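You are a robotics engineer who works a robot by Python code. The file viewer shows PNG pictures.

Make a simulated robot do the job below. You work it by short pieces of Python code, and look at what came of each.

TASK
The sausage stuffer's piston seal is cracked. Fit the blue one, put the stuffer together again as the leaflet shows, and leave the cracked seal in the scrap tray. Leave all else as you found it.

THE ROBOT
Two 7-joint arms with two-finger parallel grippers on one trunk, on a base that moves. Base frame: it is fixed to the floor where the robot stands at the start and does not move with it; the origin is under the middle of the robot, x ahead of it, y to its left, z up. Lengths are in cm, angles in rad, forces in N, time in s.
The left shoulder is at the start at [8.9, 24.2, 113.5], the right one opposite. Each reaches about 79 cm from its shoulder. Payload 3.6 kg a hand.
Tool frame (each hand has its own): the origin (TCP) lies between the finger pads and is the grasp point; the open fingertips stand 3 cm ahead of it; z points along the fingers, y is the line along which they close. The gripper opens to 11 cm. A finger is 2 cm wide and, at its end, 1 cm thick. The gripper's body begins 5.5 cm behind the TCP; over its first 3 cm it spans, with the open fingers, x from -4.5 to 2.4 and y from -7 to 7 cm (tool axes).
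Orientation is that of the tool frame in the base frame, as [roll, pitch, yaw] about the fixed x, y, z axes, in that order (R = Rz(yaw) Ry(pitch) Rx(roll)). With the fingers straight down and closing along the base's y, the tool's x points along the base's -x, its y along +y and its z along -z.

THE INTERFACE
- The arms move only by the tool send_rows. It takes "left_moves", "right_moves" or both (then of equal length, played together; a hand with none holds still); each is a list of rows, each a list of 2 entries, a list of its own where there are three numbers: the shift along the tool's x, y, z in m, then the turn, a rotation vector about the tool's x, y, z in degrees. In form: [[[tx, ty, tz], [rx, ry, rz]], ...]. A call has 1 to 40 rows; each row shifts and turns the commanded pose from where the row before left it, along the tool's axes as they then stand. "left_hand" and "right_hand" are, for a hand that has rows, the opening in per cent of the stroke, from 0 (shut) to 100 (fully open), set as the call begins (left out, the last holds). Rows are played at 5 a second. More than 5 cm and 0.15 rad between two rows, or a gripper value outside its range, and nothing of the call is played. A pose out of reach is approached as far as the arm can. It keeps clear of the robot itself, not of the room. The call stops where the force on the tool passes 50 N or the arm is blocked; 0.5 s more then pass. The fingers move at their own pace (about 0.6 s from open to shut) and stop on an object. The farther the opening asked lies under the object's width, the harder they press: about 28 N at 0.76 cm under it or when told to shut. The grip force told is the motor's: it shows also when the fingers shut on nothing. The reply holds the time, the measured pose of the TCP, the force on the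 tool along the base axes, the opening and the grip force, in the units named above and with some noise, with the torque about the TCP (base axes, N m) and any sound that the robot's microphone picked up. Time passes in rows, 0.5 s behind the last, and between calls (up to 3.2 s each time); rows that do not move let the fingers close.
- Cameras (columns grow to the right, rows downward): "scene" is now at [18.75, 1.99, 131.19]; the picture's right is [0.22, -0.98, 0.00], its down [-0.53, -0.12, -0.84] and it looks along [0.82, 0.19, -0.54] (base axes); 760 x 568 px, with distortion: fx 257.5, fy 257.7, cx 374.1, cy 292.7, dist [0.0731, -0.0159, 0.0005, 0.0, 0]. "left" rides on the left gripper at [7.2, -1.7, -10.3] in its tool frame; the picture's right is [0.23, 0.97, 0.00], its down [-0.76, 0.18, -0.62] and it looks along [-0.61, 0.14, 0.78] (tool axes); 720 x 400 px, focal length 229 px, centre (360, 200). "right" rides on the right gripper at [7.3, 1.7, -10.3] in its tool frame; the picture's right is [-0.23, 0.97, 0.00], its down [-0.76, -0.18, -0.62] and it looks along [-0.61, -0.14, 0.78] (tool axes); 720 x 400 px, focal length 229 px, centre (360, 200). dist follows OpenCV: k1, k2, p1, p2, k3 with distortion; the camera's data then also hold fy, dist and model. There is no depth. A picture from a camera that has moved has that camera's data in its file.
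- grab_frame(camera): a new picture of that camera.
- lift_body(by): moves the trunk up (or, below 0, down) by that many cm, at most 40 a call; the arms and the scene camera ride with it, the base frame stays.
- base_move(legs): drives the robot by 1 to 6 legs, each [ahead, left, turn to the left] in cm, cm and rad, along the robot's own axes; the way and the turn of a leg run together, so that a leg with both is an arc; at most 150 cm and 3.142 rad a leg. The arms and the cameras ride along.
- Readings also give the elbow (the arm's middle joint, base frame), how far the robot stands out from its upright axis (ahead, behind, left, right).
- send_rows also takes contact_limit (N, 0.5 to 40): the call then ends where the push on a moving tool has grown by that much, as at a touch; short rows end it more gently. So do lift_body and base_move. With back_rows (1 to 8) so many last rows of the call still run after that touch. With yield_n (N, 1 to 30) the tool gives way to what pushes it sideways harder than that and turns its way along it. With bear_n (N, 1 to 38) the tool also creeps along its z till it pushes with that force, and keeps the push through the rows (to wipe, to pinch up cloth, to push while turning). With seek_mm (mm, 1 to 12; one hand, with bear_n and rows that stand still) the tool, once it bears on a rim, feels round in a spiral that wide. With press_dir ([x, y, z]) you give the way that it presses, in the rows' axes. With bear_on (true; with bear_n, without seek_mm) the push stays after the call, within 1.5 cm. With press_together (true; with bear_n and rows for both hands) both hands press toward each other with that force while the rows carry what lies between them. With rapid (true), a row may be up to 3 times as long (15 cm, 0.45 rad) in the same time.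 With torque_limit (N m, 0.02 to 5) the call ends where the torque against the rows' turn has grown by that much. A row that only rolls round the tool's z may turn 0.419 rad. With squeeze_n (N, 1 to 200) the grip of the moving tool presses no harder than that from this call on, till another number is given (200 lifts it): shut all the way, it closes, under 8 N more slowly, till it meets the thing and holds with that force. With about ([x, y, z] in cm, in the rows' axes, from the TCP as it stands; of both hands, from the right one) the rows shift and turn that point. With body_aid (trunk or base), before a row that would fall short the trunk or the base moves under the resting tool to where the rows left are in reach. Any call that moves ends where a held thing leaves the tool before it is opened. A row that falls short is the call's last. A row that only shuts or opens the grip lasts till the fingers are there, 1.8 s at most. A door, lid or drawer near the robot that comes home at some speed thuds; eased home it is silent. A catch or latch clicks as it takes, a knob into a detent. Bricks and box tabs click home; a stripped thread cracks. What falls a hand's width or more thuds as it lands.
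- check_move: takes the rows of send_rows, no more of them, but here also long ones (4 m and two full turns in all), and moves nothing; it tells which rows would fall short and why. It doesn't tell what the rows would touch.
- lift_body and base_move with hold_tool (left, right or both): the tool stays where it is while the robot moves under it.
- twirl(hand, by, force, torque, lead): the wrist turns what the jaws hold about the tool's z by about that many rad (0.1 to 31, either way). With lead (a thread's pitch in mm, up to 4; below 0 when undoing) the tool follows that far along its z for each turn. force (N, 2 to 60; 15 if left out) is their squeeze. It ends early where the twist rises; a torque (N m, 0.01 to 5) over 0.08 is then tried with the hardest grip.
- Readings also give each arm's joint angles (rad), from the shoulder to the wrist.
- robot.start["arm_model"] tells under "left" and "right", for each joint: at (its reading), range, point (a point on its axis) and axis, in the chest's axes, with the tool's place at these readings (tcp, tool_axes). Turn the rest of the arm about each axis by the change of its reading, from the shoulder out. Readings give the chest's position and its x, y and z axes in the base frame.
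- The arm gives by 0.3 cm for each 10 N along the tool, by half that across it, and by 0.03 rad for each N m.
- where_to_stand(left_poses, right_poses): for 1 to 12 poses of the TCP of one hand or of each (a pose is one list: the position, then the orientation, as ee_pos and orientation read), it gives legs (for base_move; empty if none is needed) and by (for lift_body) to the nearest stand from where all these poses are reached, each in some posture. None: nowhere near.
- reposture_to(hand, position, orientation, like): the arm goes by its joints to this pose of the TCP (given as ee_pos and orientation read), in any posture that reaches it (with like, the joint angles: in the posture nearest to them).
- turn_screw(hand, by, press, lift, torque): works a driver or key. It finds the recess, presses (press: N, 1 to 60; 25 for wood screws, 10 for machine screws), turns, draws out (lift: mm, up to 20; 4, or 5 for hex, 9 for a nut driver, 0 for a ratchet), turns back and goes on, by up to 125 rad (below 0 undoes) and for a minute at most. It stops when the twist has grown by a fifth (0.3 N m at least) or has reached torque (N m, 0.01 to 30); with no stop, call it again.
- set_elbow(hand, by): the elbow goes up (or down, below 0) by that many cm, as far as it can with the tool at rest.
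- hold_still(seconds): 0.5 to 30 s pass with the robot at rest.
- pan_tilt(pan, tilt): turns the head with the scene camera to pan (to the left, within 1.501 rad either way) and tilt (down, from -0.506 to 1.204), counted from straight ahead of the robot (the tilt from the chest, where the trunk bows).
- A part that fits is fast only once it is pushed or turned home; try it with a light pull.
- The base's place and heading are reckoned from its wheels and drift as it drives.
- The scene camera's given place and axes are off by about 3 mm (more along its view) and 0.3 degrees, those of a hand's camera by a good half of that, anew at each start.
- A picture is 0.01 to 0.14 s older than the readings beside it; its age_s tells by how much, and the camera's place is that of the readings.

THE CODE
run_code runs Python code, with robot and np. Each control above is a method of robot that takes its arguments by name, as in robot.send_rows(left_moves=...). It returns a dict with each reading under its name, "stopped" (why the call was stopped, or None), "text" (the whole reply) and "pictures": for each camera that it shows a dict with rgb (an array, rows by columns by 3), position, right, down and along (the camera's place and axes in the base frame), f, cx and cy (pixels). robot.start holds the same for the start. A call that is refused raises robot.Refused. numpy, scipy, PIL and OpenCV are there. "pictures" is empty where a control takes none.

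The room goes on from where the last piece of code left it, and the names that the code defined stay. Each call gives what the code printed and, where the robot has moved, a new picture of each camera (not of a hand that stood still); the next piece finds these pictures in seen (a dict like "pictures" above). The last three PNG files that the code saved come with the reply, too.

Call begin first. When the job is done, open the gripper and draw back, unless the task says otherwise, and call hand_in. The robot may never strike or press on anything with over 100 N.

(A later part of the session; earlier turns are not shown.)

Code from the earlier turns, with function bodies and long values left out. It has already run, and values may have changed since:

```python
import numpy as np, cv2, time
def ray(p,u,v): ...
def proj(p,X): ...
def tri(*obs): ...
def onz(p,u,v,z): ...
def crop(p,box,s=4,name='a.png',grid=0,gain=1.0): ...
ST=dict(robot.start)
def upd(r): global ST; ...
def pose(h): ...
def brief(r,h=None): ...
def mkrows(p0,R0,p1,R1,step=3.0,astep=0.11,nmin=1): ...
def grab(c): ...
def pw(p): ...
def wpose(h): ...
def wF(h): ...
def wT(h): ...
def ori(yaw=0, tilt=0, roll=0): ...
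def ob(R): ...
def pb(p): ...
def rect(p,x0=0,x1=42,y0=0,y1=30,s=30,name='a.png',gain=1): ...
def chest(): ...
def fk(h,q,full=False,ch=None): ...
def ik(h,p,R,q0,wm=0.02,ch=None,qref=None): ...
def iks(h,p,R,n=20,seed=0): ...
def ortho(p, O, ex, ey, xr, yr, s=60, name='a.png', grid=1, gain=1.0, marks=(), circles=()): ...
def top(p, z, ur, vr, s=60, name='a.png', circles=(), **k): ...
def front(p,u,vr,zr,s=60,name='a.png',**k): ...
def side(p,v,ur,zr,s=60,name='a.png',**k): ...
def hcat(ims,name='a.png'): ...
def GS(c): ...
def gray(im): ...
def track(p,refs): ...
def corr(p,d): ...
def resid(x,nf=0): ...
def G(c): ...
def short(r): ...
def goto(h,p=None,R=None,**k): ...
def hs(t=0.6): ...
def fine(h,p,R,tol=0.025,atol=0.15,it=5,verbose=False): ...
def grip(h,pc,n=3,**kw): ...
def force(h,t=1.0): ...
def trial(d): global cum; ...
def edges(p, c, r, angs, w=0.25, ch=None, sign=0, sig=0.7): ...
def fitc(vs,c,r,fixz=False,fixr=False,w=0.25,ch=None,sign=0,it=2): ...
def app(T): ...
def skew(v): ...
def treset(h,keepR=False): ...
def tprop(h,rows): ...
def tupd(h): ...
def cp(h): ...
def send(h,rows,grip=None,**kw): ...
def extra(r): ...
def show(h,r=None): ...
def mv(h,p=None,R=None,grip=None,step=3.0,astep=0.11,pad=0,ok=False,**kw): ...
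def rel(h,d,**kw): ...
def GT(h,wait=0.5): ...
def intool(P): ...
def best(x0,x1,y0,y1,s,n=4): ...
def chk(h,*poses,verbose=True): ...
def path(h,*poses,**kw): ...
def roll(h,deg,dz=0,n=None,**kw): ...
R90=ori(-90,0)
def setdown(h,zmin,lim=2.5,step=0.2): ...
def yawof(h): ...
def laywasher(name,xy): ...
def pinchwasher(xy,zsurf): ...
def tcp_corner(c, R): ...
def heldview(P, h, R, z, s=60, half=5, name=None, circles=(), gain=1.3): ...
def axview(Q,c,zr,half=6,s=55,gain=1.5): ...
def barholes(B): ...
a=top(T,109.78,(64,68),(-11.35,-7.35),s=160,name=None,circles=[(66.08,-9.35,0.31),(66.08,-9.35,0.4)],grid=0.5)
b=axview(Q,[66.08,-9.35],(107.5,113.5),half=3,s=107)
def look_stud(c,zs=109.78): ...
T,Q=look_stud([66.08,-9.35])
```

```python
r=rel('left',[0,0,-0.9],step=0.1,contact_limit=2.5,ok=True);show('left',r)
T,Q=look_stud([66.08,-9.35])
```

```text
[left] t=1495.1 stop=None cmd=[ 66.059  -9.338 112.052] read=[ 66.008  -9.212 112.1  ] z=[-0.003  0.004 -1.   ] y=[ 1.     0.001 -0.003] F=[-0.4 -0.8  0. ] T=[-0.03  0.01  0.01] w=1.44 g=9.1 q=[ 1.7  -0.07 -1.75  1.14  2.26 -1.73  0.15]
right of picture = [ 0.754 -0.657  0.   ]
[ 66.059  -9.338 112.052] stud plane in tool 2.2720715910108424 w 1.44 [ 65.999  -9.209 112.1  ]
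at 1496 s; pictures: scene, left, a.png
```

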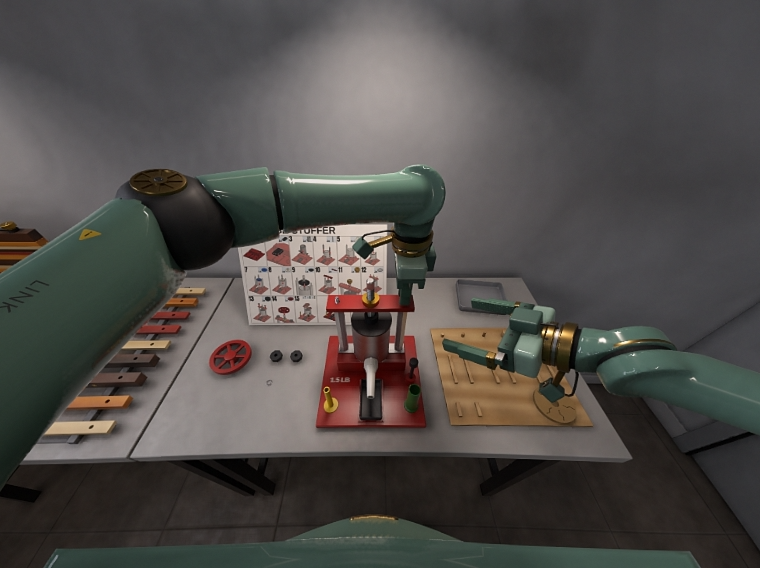

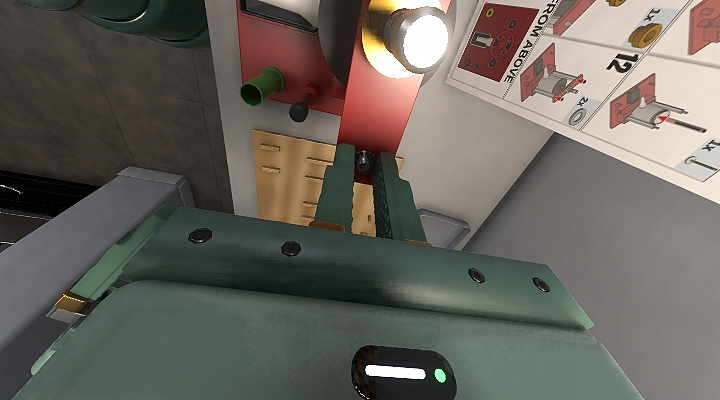

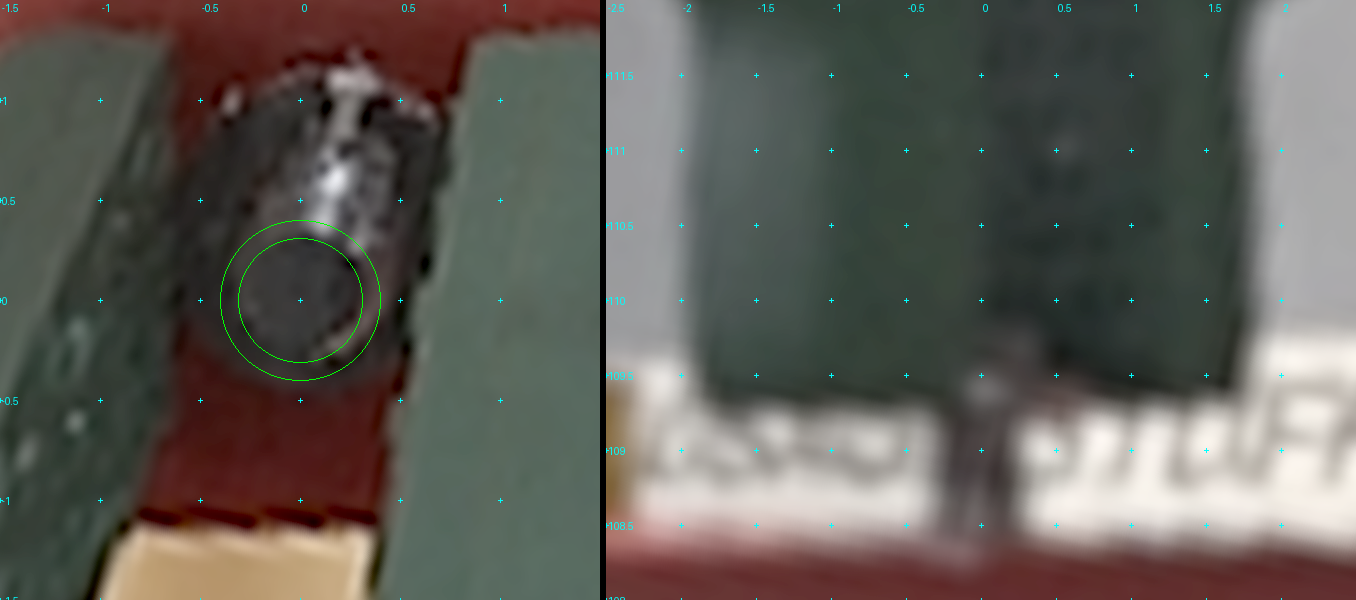

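```python
r=rel('left',[0,0,-0.9],step=0.1,contact_limit=2.5,ok=True);show('left',r)
grip('left',24,5)
rel('left',[0,0,4],step=0.6)
T=GT('left');Q=GT('right',0)
a=top(T,108.46,(64,68),(-11.35,-7.35),s=150,name=None,circles=[(66.06,-9.35,0.8)],grid=0.5,gain=1.5)
b=axview(Q,[66.08,-9.35],(107,111),half=2.5,s=150)
hcat([a,b],'a.png')
```

```text
[left] t=1498.2 stop=stopped in row 10 (left hand): the force on the tool changed by as much as was asked; the commanded pose now lies on the row's line, as far along as the tool got cmd=[ 66.009  -9.399 111.34 ] read=[ 66.009  -9.399 111.34 ] z=[-0.001  0.002 -1.   ] y=[ 1.     0.001 -0.001] F=[-0.6  1.   2.4] T=[0.   0.01 0.02] w=1.44 g=8.6 q=[ 1.69 -0.07 -1.76  1.14  2.24 -1.72  0.15]
    stopped in row 10 (left hand) : the force on the tool changed by as much as was asked; the commanded pose now lies on the row's line, as far along as the tool got
right of picture = [ 0.754 -0.657  0.   ]
at 1502 s; pictures: scene, left, a.png
```

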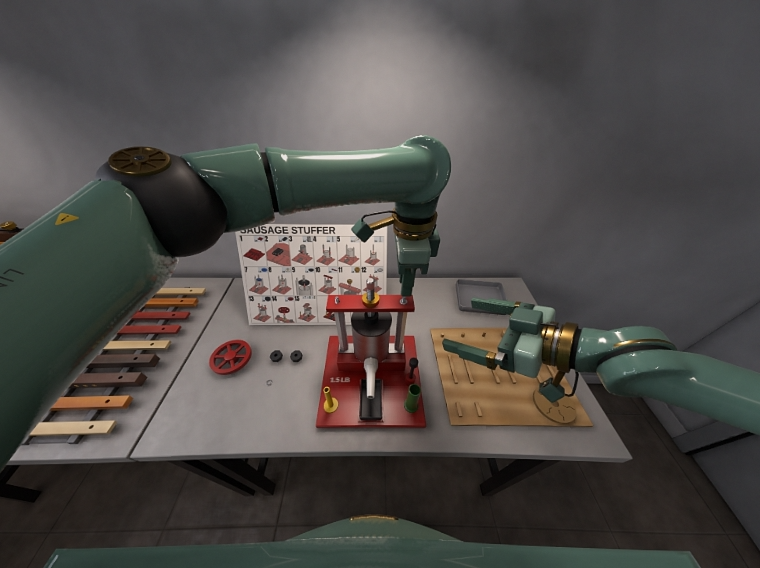

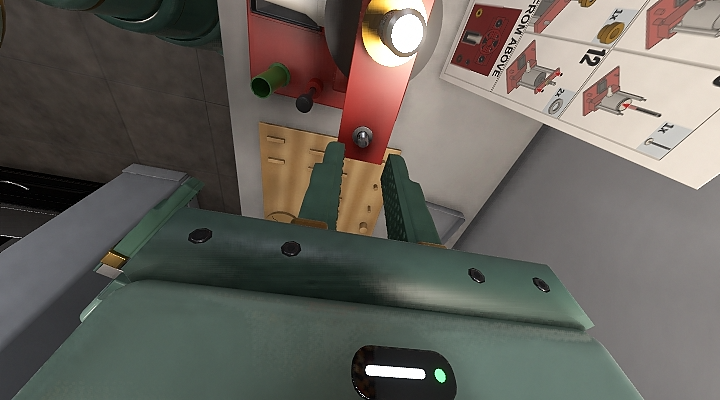

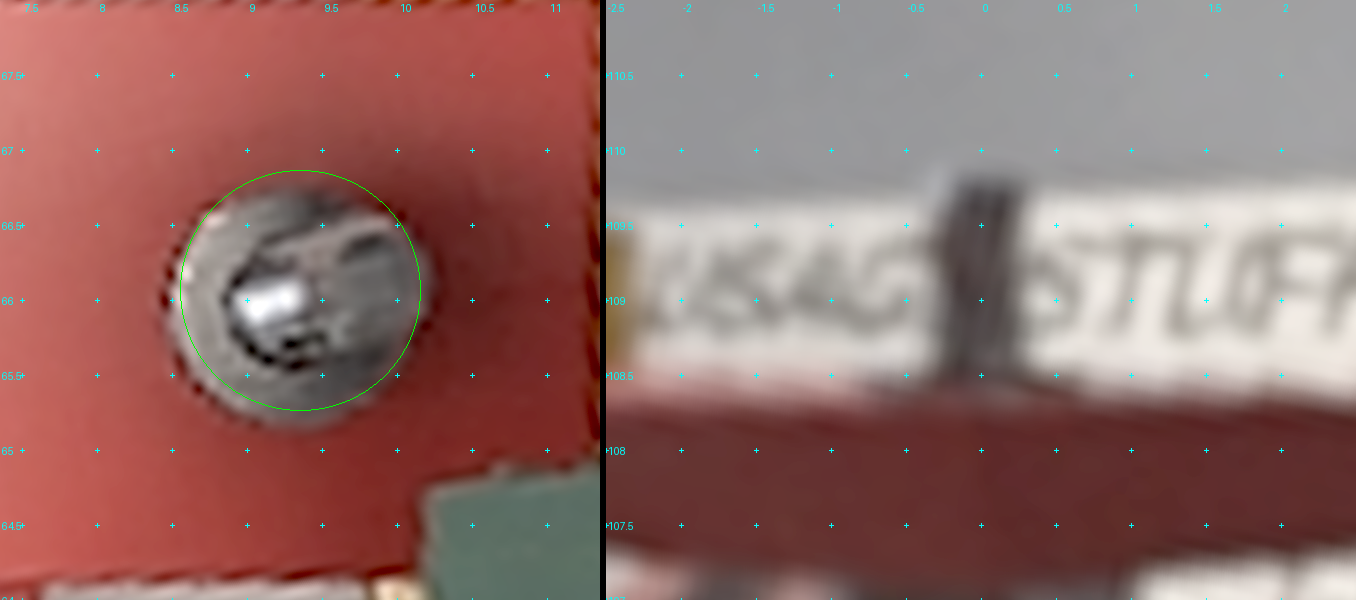

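```python
path('left',([66.05,-9.35,120],R90),([60.13,24.2,120],R90),([60.13,24.2,90],R90),grip=22)
T=GT('left')
top(T,84.16,(58,62),(22.2,26.2),s=160,name='a.png',circles=[(60.13,24.2,0.8),(60.13,24.2,0.43)],grid=0.5)
c1=fitc([(T,np.r_[0:360:10])],[60.13,24.2,84.16],0.8,fixz=True,w=0.25);print(c1)
c2=fitc([(T,np.r_[0:360:10])],c1[0],0.43,fixz=True,w=0.15);print(c2,cp('left')[0])
```

```text
(array([59.98 , 24.044, 84.16 ]), 0.778, 0.006, 36)
(array([59.969, 24.035, 84.16 ]), 0.452, 0.005, 36) [60.242 24.259 89.923]
at 1509 s; pictures: scene, left, a.png
```

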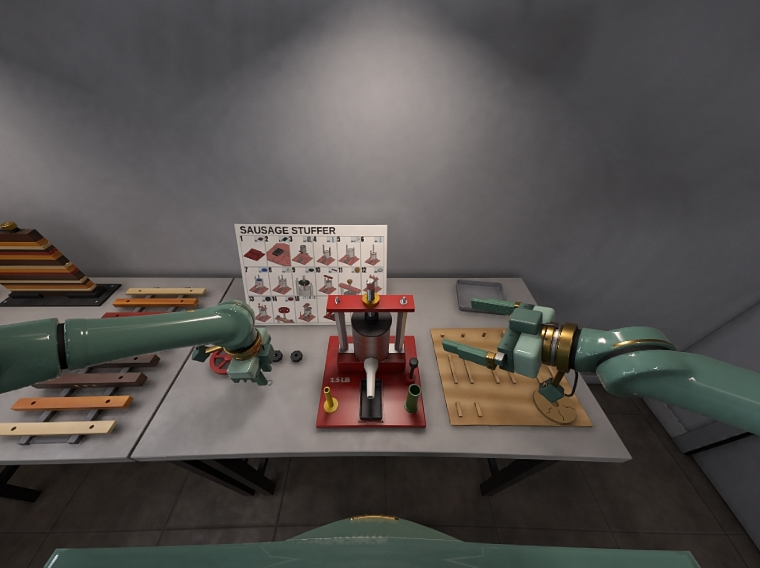

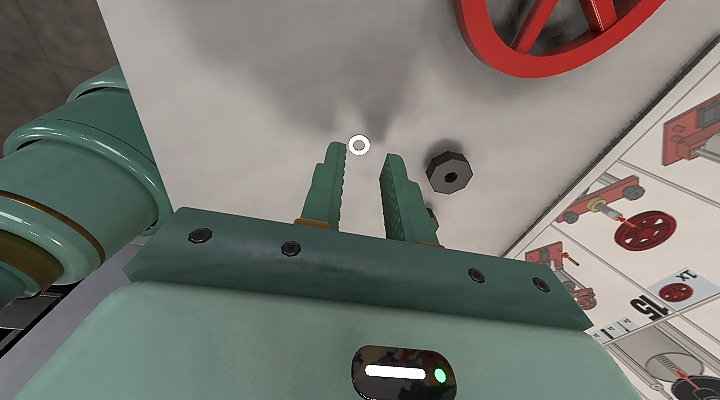

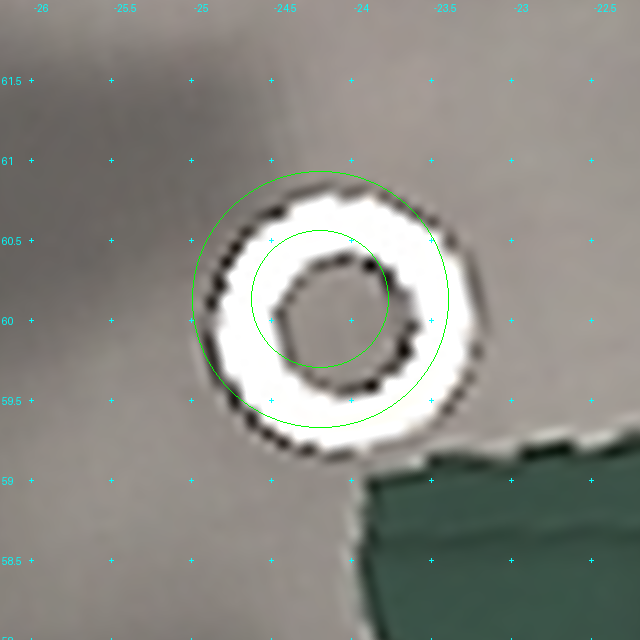

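```python
pinchwasher([60.0,24.1],84.0)
rel('left',[0,0,3],step=0.6)
T=GT('left');q=intool(T)
top(q,2.85,(-2,2),(-2,2),s=160,name='b.png',circles=[(0,0,0.8),(0,0,0.43)],grid=0.5)
print(fitc([(q,np.r_[-70:70:6])],[0,0,2.85],0.8,fixz=True,fixr=True,w=0.2))
print(fitc([(q,np.r_[0:360:10])],[0,0,2.85],0.45,fixz=True,w=0.15))
path('left',([60.0,24.1,116],R90),([66.05,4.6,116],R90),([66.05,4.6,114.5],R90),step=2.0)
T,Q=look_stud([66.1,4.6])
```

```text
[left] t=1513.3 stop=stopped in row 11 (left hand): the force on the tool changed by as much as was asked; the commanded pose now lies on the row's line, as far along as the tool got cmd=[60.    24.083 87.11 ] read=[60.    24.083 87.11 ] z=[-0.001 -0.001 -1.   ] y=[ 1.     0.    -0.001] F=[0.2 1.  2.1] T=[ 0.05 -0.01 -0.03] w=2.47 g=0.2 q=[ 1.16  0.8  -1.78  1.57  1.54 -1.22 -0.33]
    stopped in row 11 (left hand) : the force on the tool changed by as much as was asked; the commanded pose now lies on the row's line, as far along as the tool got
press [-0.035 -0.809  1.28 ] w 1.43
w 1.43
(array([-0.013,  0.042,  2.85 ]), 0.8, 0.026, 24)
(array([-0.015, -0.039,  2.85 ]), 0.444, 0.012, 32)
right of picture = [ 0.887 -0.461  0.   ]
[ 66.132   4.628 114.464] stud plane in tool 4.683619756902104 w 1.43 [ 66.261   4.673 114.43 ]
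at 1527 s; pictures: scene, left, b.png, a.png
```

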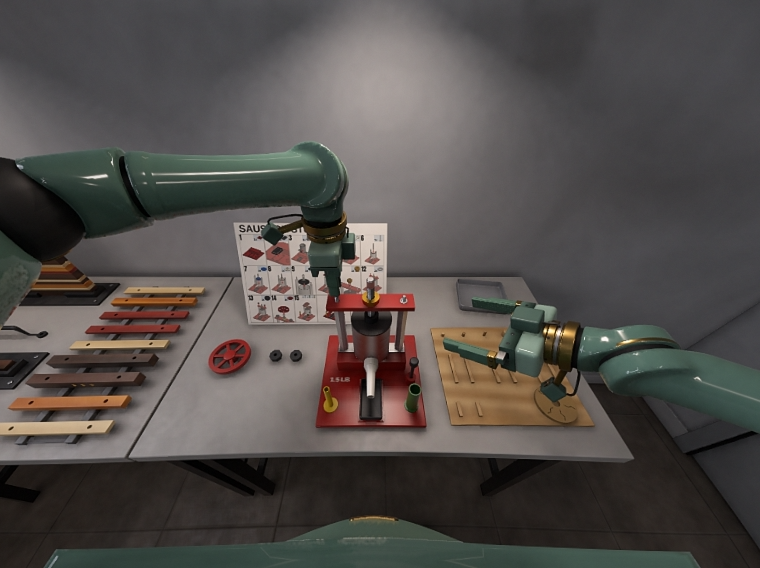

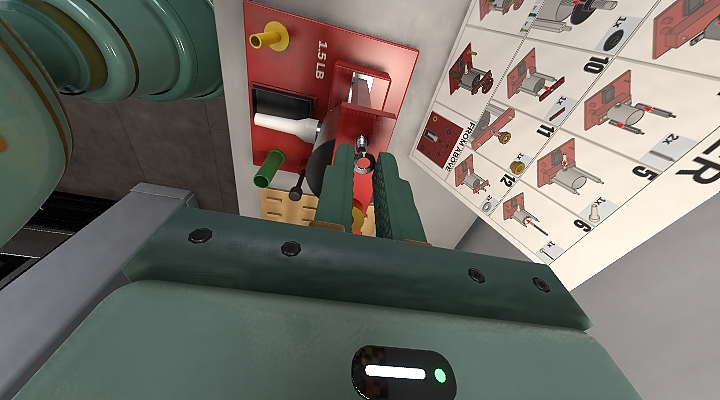

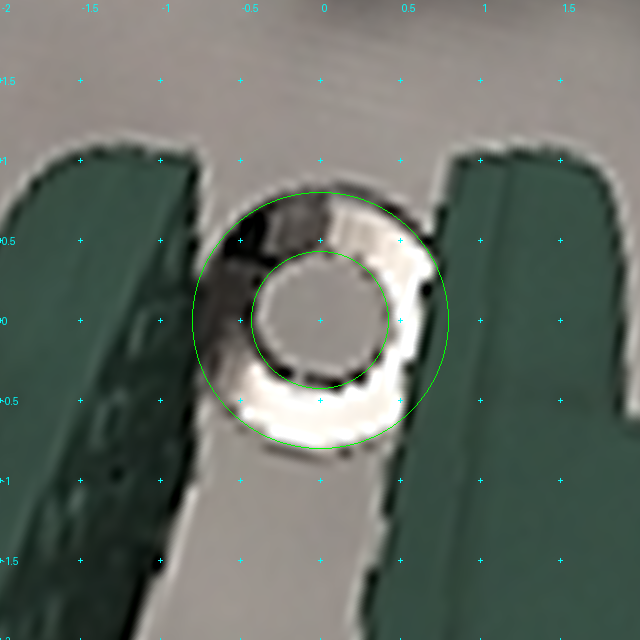

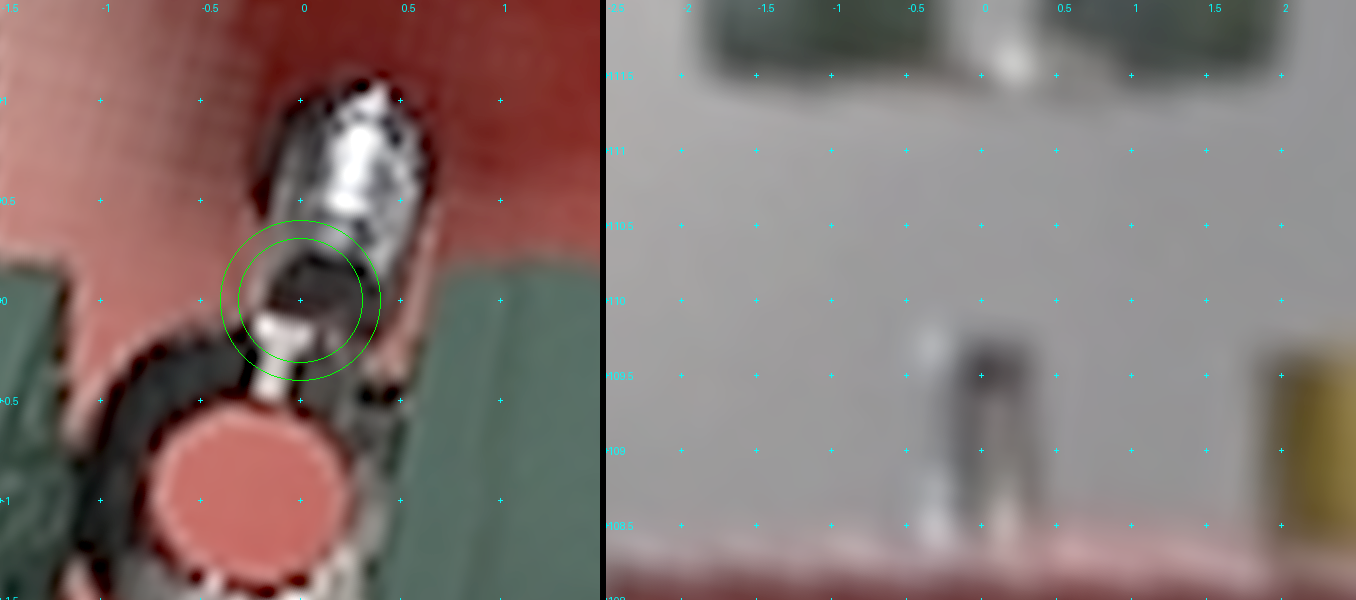

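```python
rel('left',[-0.06,-0.03,-1.45],step=0.3)
T,Q=look_stud([66.1,4.6])
```

```text
right of picture = [ 0.887 -0.461  0.   ]
[ 66.076   4.62  113.016] stud plane in tool 3.2358918782881005 w 1.43 [ 66.096   4.677 113.03 ]
at 1529 s; pictures: scene, left, a.png
```

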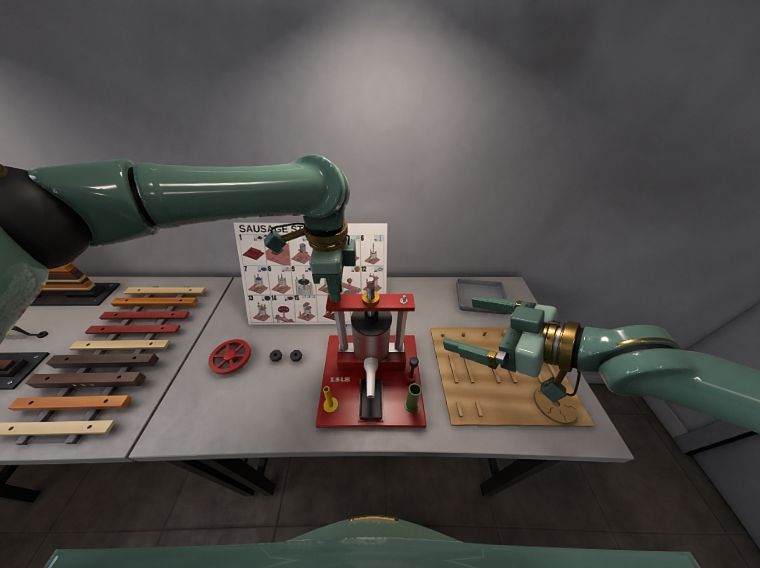

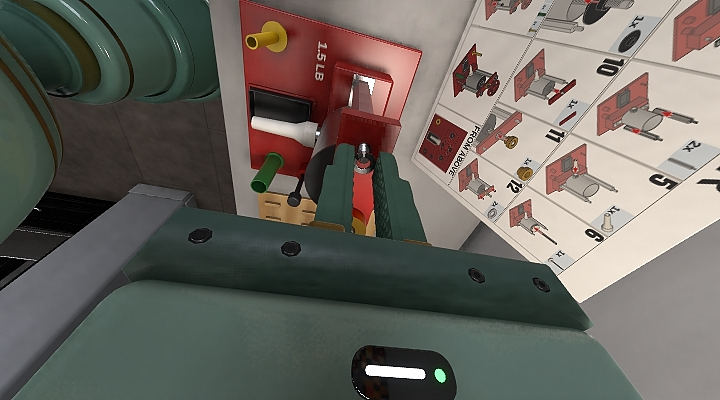

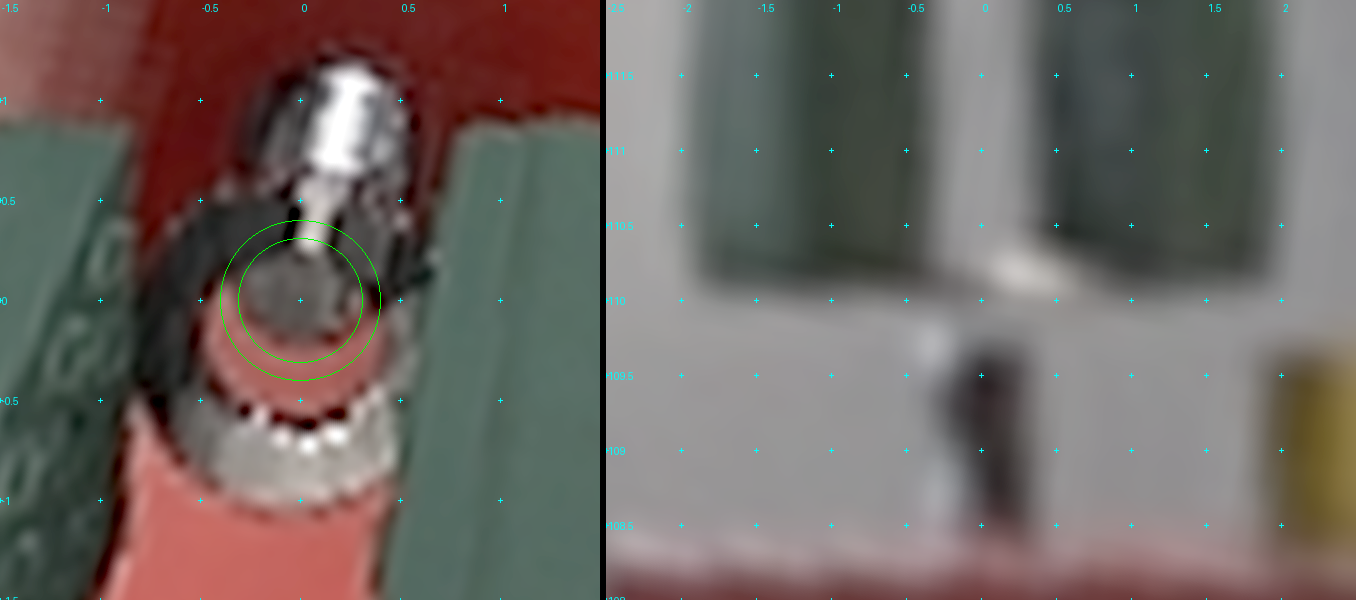

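```python
rel('left',[0,0.07,0],step=0.1)
r=rel('left',[0,0,-0.9],step=0.1,contact_limit=2.5,ok=True);show('left',r)
T,Q=look_stud([66.1,4.6])
```

```text
[left] t=1532.2 stop=None cmd=[ 66.074   4.687 112.124] read=[ 66.022   4.635 112.13 ] z=[-0.001 -0.    -1.   ] y=[ 1.     0.    -0.001] F=[-0.4  1.9  0.2] T=[0.02 0.03 0.  ] w=1.43 g=8.8 q=[ 1.71  0.37 -1.72  1.54  2.19 -1.75  0.13]
right of picture = [ 0.887 -0.461  0.   ]
[ 66.074   4.687 112.124] stud plane in tool 2.343963992724639 w 1.43 [ 66.032   4.632 112.12 ]
at 1533 s; pictures: scene, left, a.png
```

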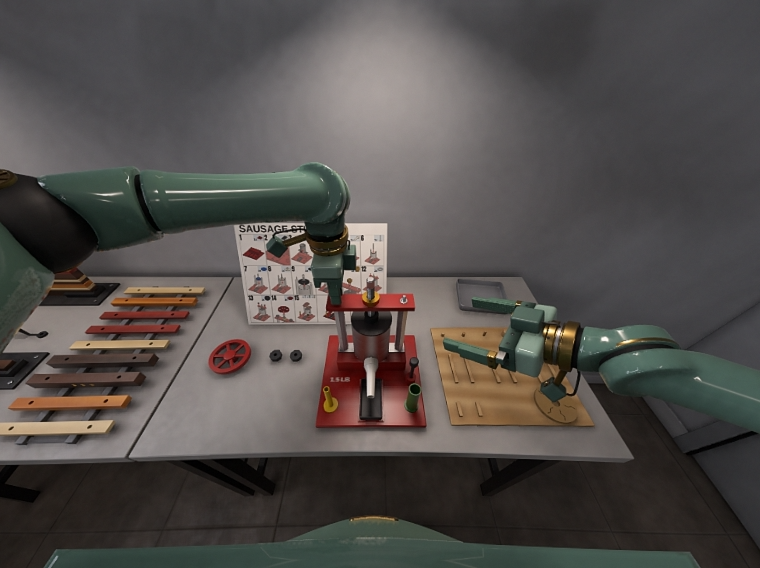

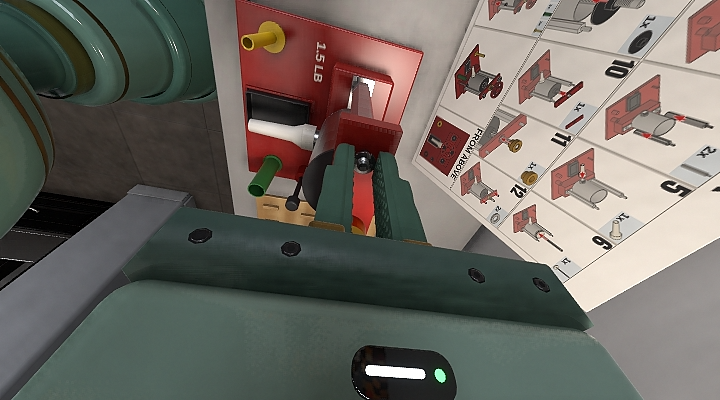

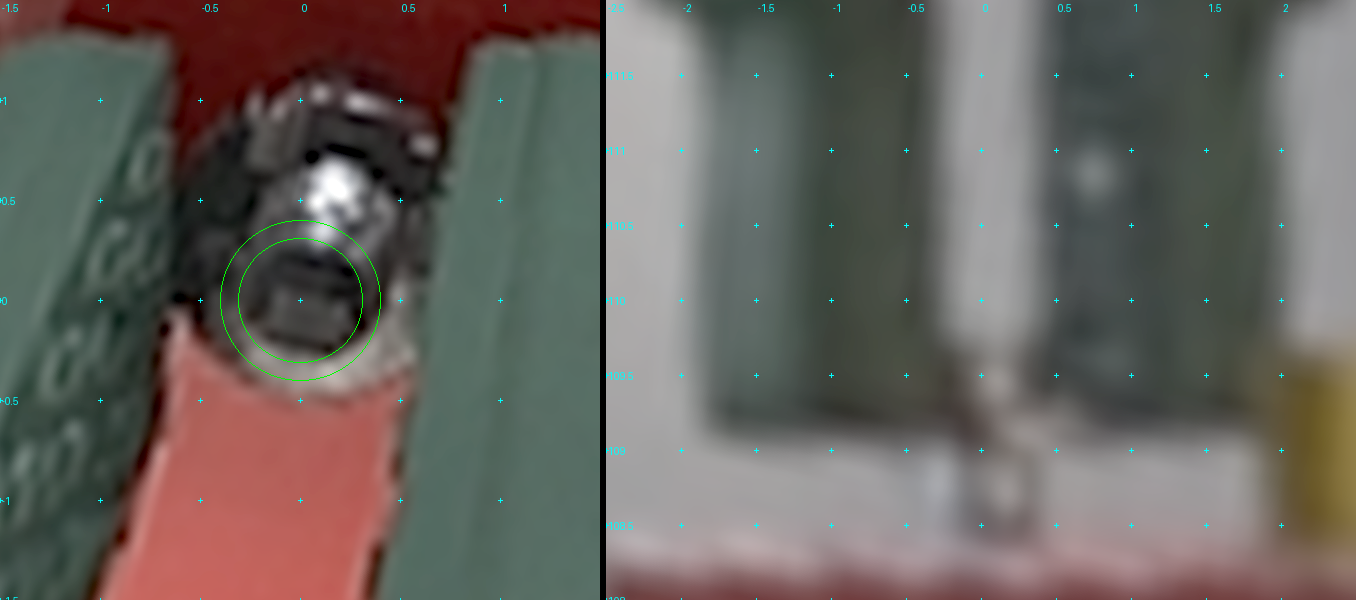

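```python
r=rel('left',[0,0,-0.9],step=0.1,contact_limit=2.5,ok=True);show('left',r)
grip('left',24,5)
rel('left',[0,0,4],step=0.6)
T=GT('left');Q=GT('right',0)
a=top(T,108.46,(64,68),(2.6,6.6),s=150,name=None,circles=[(66.1,4.6,0.8)],grid=0.5,gain=1.5)
b=axview(Q,[66.1,4.6],(107,111),half=2.5,s=150)
hcat([a,b],'a.png')
path('left',([66.1,4.6,117],R90),([67,18.45,117],R90),([67,18.45,92],R90),grip=45)
T=GT('left')
top(T,85.75,(64,70),(15.5,27),s=100,name='b.png',circles=[(67,18.45,0.46),(67,18.45,1.5),(67.05,24,0.46),(67.05,24,1.5)],grid=0.5,gain=1.5)
print(fitc([(T,np.r_[0:360:10])],[67,18.45,85.75],0.46,fixz=True,w=0.25),cp('left')[0])
```

```text
[left] t=1535.1 stop=stopped in row 9 (left hand): the force on the tool changed by as much as was asked; the commanded pose now lies on the row's line, as far along as the tool got cmd=[ 66.064   4.675 111.45 ] read=[ 66.064   4.675 111.45 ] z=[ 0.001  0.    -1.   ] y=[1.    0.    0.001] F=[-0.1  1.2  0.9] T=[-0.01  0.01 -0.01] w=1.43 g=8.5 q=[ 1.69  0.37 -1.72  1.54  2.17 -1.74  0.12]
    stopped in row 9 (left hand) : the force on the tool changed by as much as was asked; the commanded pose now lies on the row's line, as far along as the tool got
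right of picture = [ 0.887 -0.461  0.   ]
(array([67.008, 18.445, 85.75 ]), 0.471, 0.009, 36) [67.04  18.378 92.019]
at 1544 s; pictures: scene, left, a.png, b.png
```

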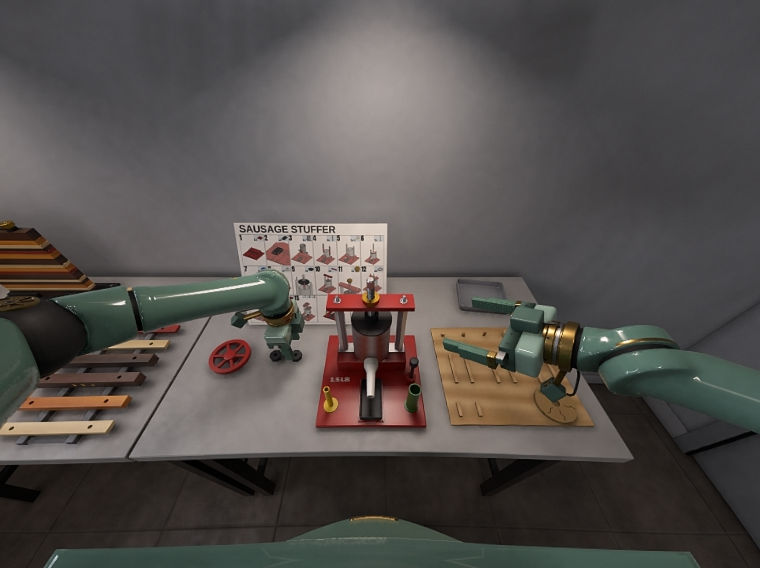

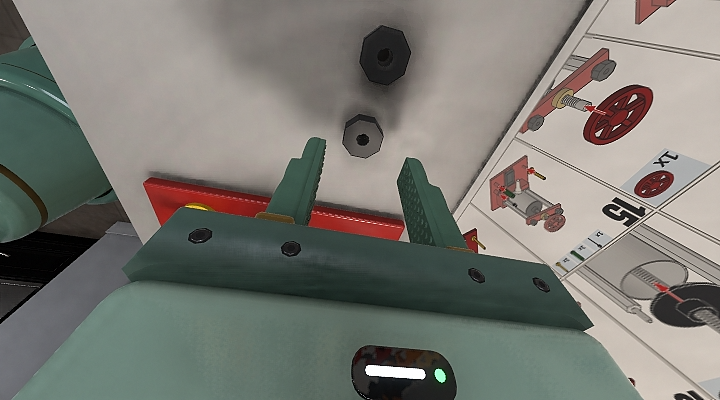

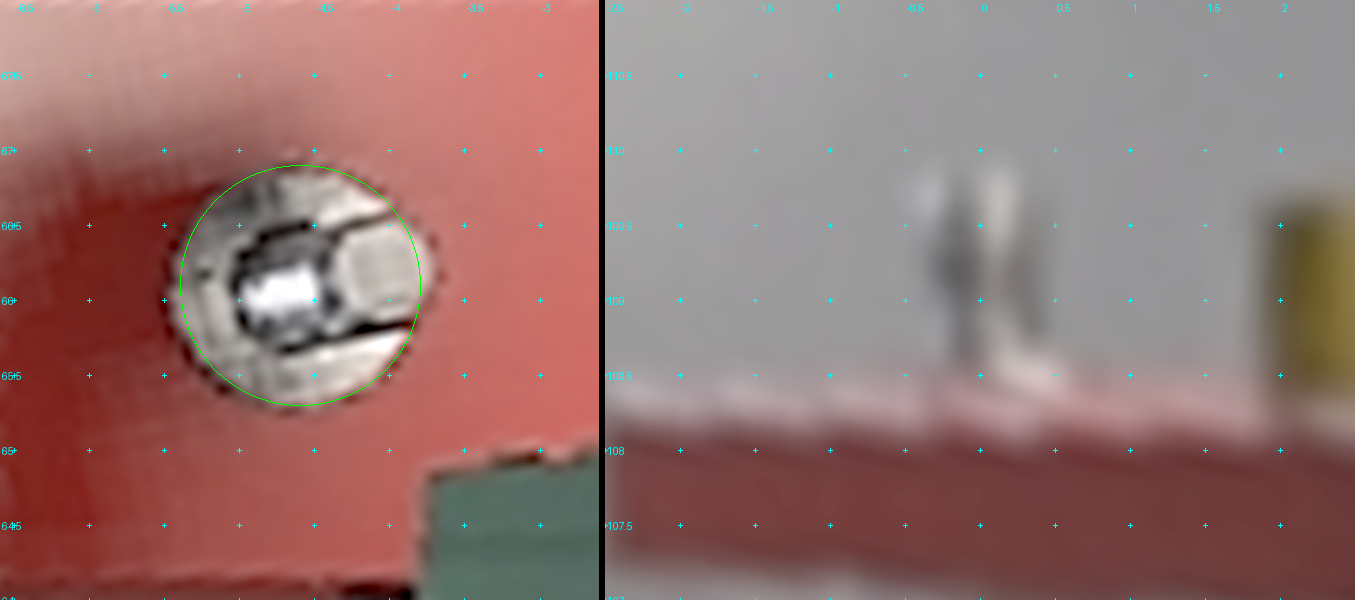

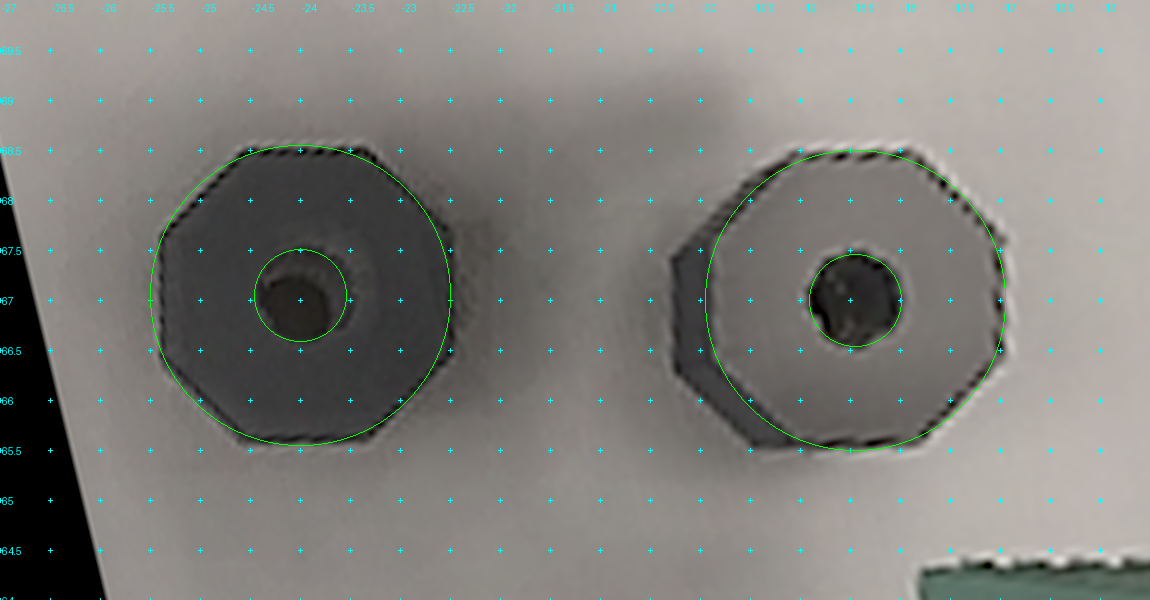

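```python
mv('left',[67.0,18.45,87.35],R90,step=0.8)
grip('left',0,8,squeeze_n=25);show('left',hs(0.5))
rel('left',[0,0,3],step=0.6)
T=GT('left');q=intool(T)
top(q,1.6,(-2.2,2.2),(-2.2,2.2),s=150,name='b.png',circles=[(0,0,0.46),(0,0,1.5)],grid=0.5,gain=1.8)
kc=fitc([(q,np.r_[0:360:10])],[0,0,1.6],0.46,fixz=True,w=0.2);print(kc)
path('left',([67.0,18.45,120],R90),([66.05,-9.35,120],R90),([66.05,-9.35,114.2],R90),step=2.0)
T,Q=look_stud([66.08,-9.35])
```

```text
[left] t=1548.0 stop=None cmd=[67.071 18.594 87.362] read=[67.087 18.723 87.37 ] z=[ 0.002  0.002 -1.   ] y=[ 1.    -0.002  0.002] F=[0.8 0.3 0.5] T=[ 0.01 -0.01  0.01] w=2.88 g=24.3 q=[ 1.18  0.55 -1.7   1.25  1.66 -1.31 -0.41]
    left_mean force : [0.17, 0.01, 0.08]
    right_mean force : [-0.04, 0.28, 0.26]
(array([-0.279,  0.001,  1.6  ]), 0.479, 0.014, 36)
right of picture = [ 0.754 -0.657  0.   ]
[ 66.043  -9.341 114.162] stud plane in tool 4.382291247519987 w 2.88 [ 66.033  -9.312 114.1  ]
at 1558 s; pictures: scene, left, b.png, a.png
```

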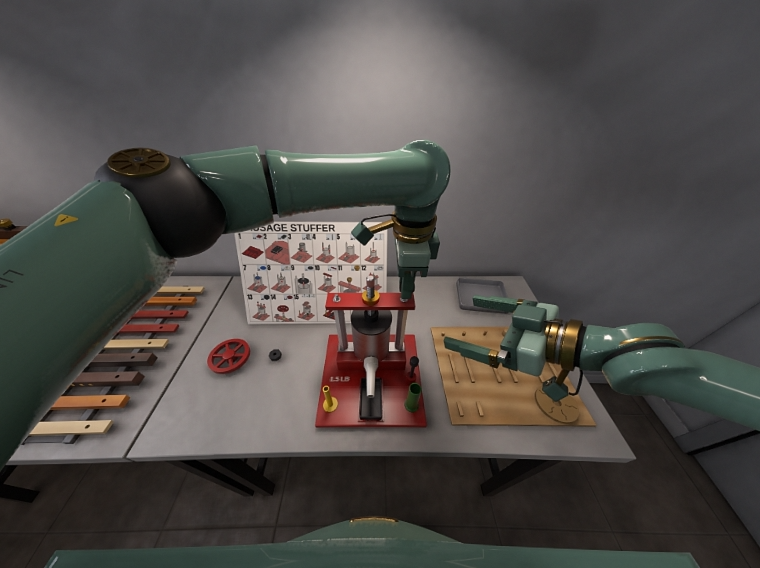

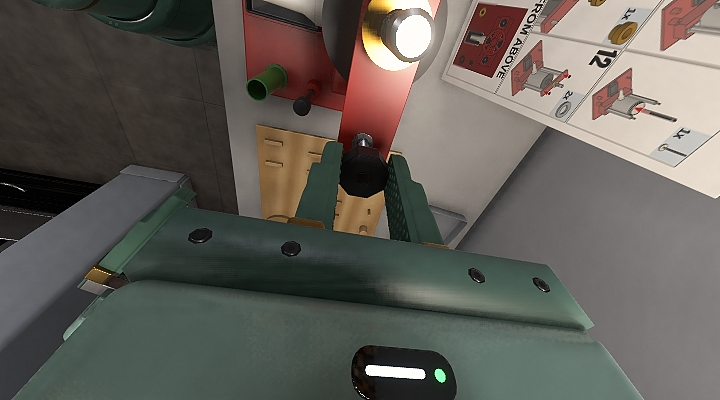

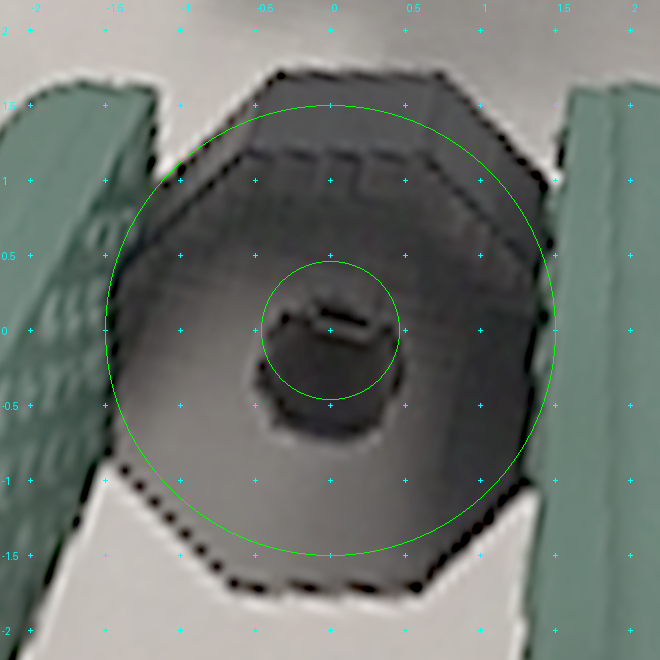

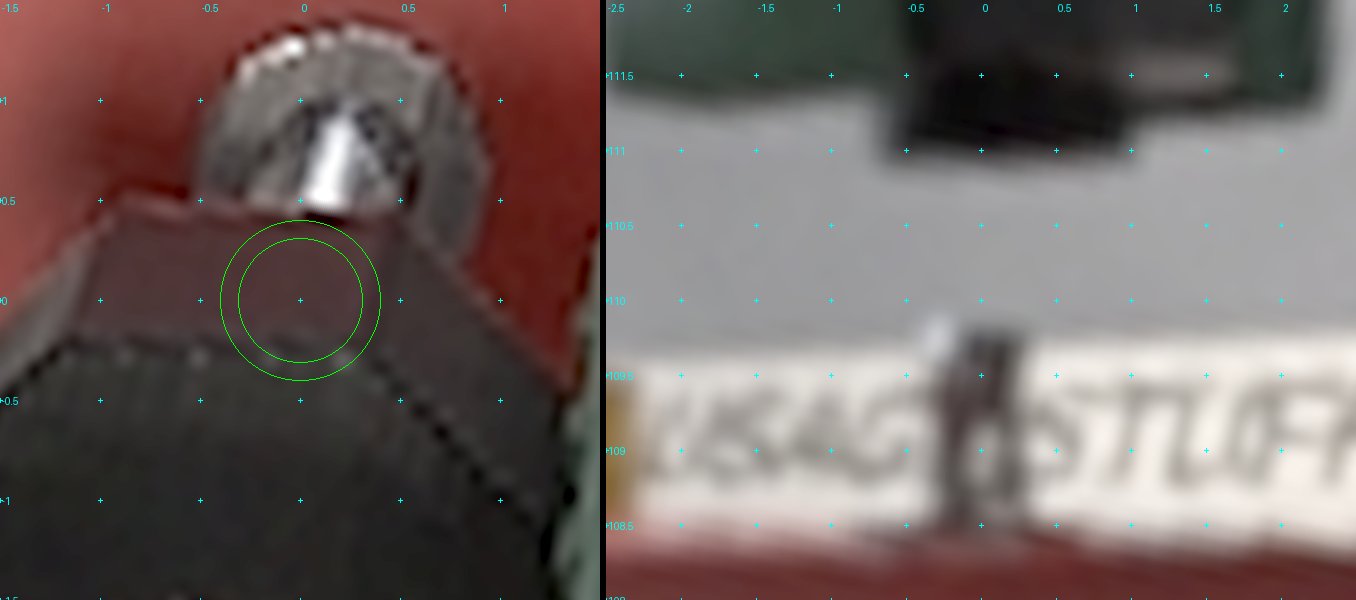

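```python
rel('left',[-0.02,0.3,-0.7],step=0.2)
T,Q=look_stud([66.08,-9.35])
```

```text
right of picture = [ 0.754 -0.657  0.   ]
[ 66.04   -9.069 113.464] stud plane in tool 3.6841628976785756 w 2.88 [ 66.1    -9.144 113.49 ]
at 1560 s; pictures: scene, left, a.png
```

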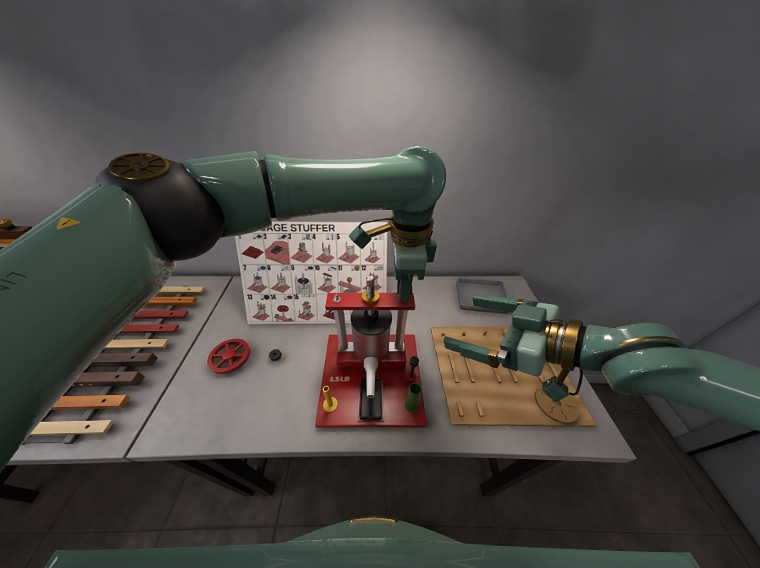

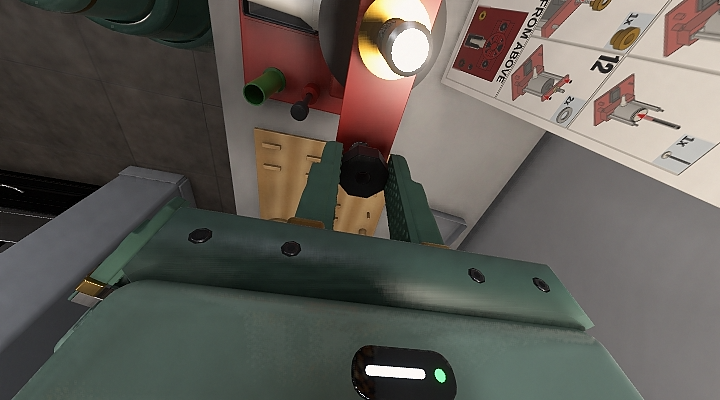

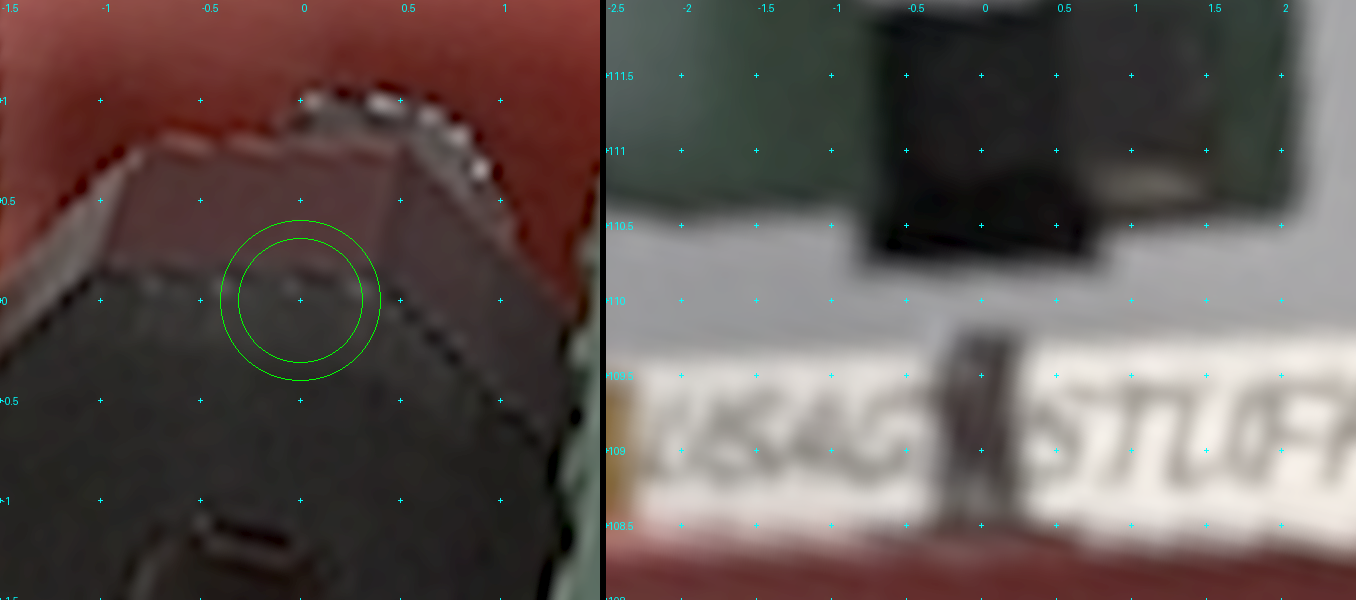

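```python
rel('left',[-0.08,-0.04,0],step=0.1)
F0=force('left',0.6)
r=rel('left',[0,0,-1.6],step=0.1,contact_limit=3,ok=True);show('left',r);print(force('left',0.6)-F0)
T,Q=look_stud([66.08,-9.35])
```

```text
[left] t=1564.2 stop=stopped in row 14 (left hand): the force on the tool changed by as much as was asked; the commanded pose now lies on the row's line, as far along as the tool got cmd=[ 66.022  -9.05  112.29 ] read=[ 66.022  -9.05  112.29 ] z=[ 0.002  0.002 -1.   ] y=[ 1.    -0.002  0.002] F=[-0.   1.   1.7] T=[0.01 0.04 0.01] w=2.88 g=23.6 q=[ 1.73 -0.05 -1.74  1.16  2.27 -1.75  0.17]
    stopped in row 14 (left hand) : the force on the tool changed by as much as was asked; the commanded pose now lies on the row's line, as far along as the tool got
[-0.63   0.349  1.86 ]
right of picture = [ 0.754 -0.657  0.   ]
[ 66.022  -9.05  112.29 ] stud plane in tool 2.510000000000005 w 2.88 [ 66.022  -9.05  112.29 ]
at 1565 s; pictures: scene, left, a.png
```

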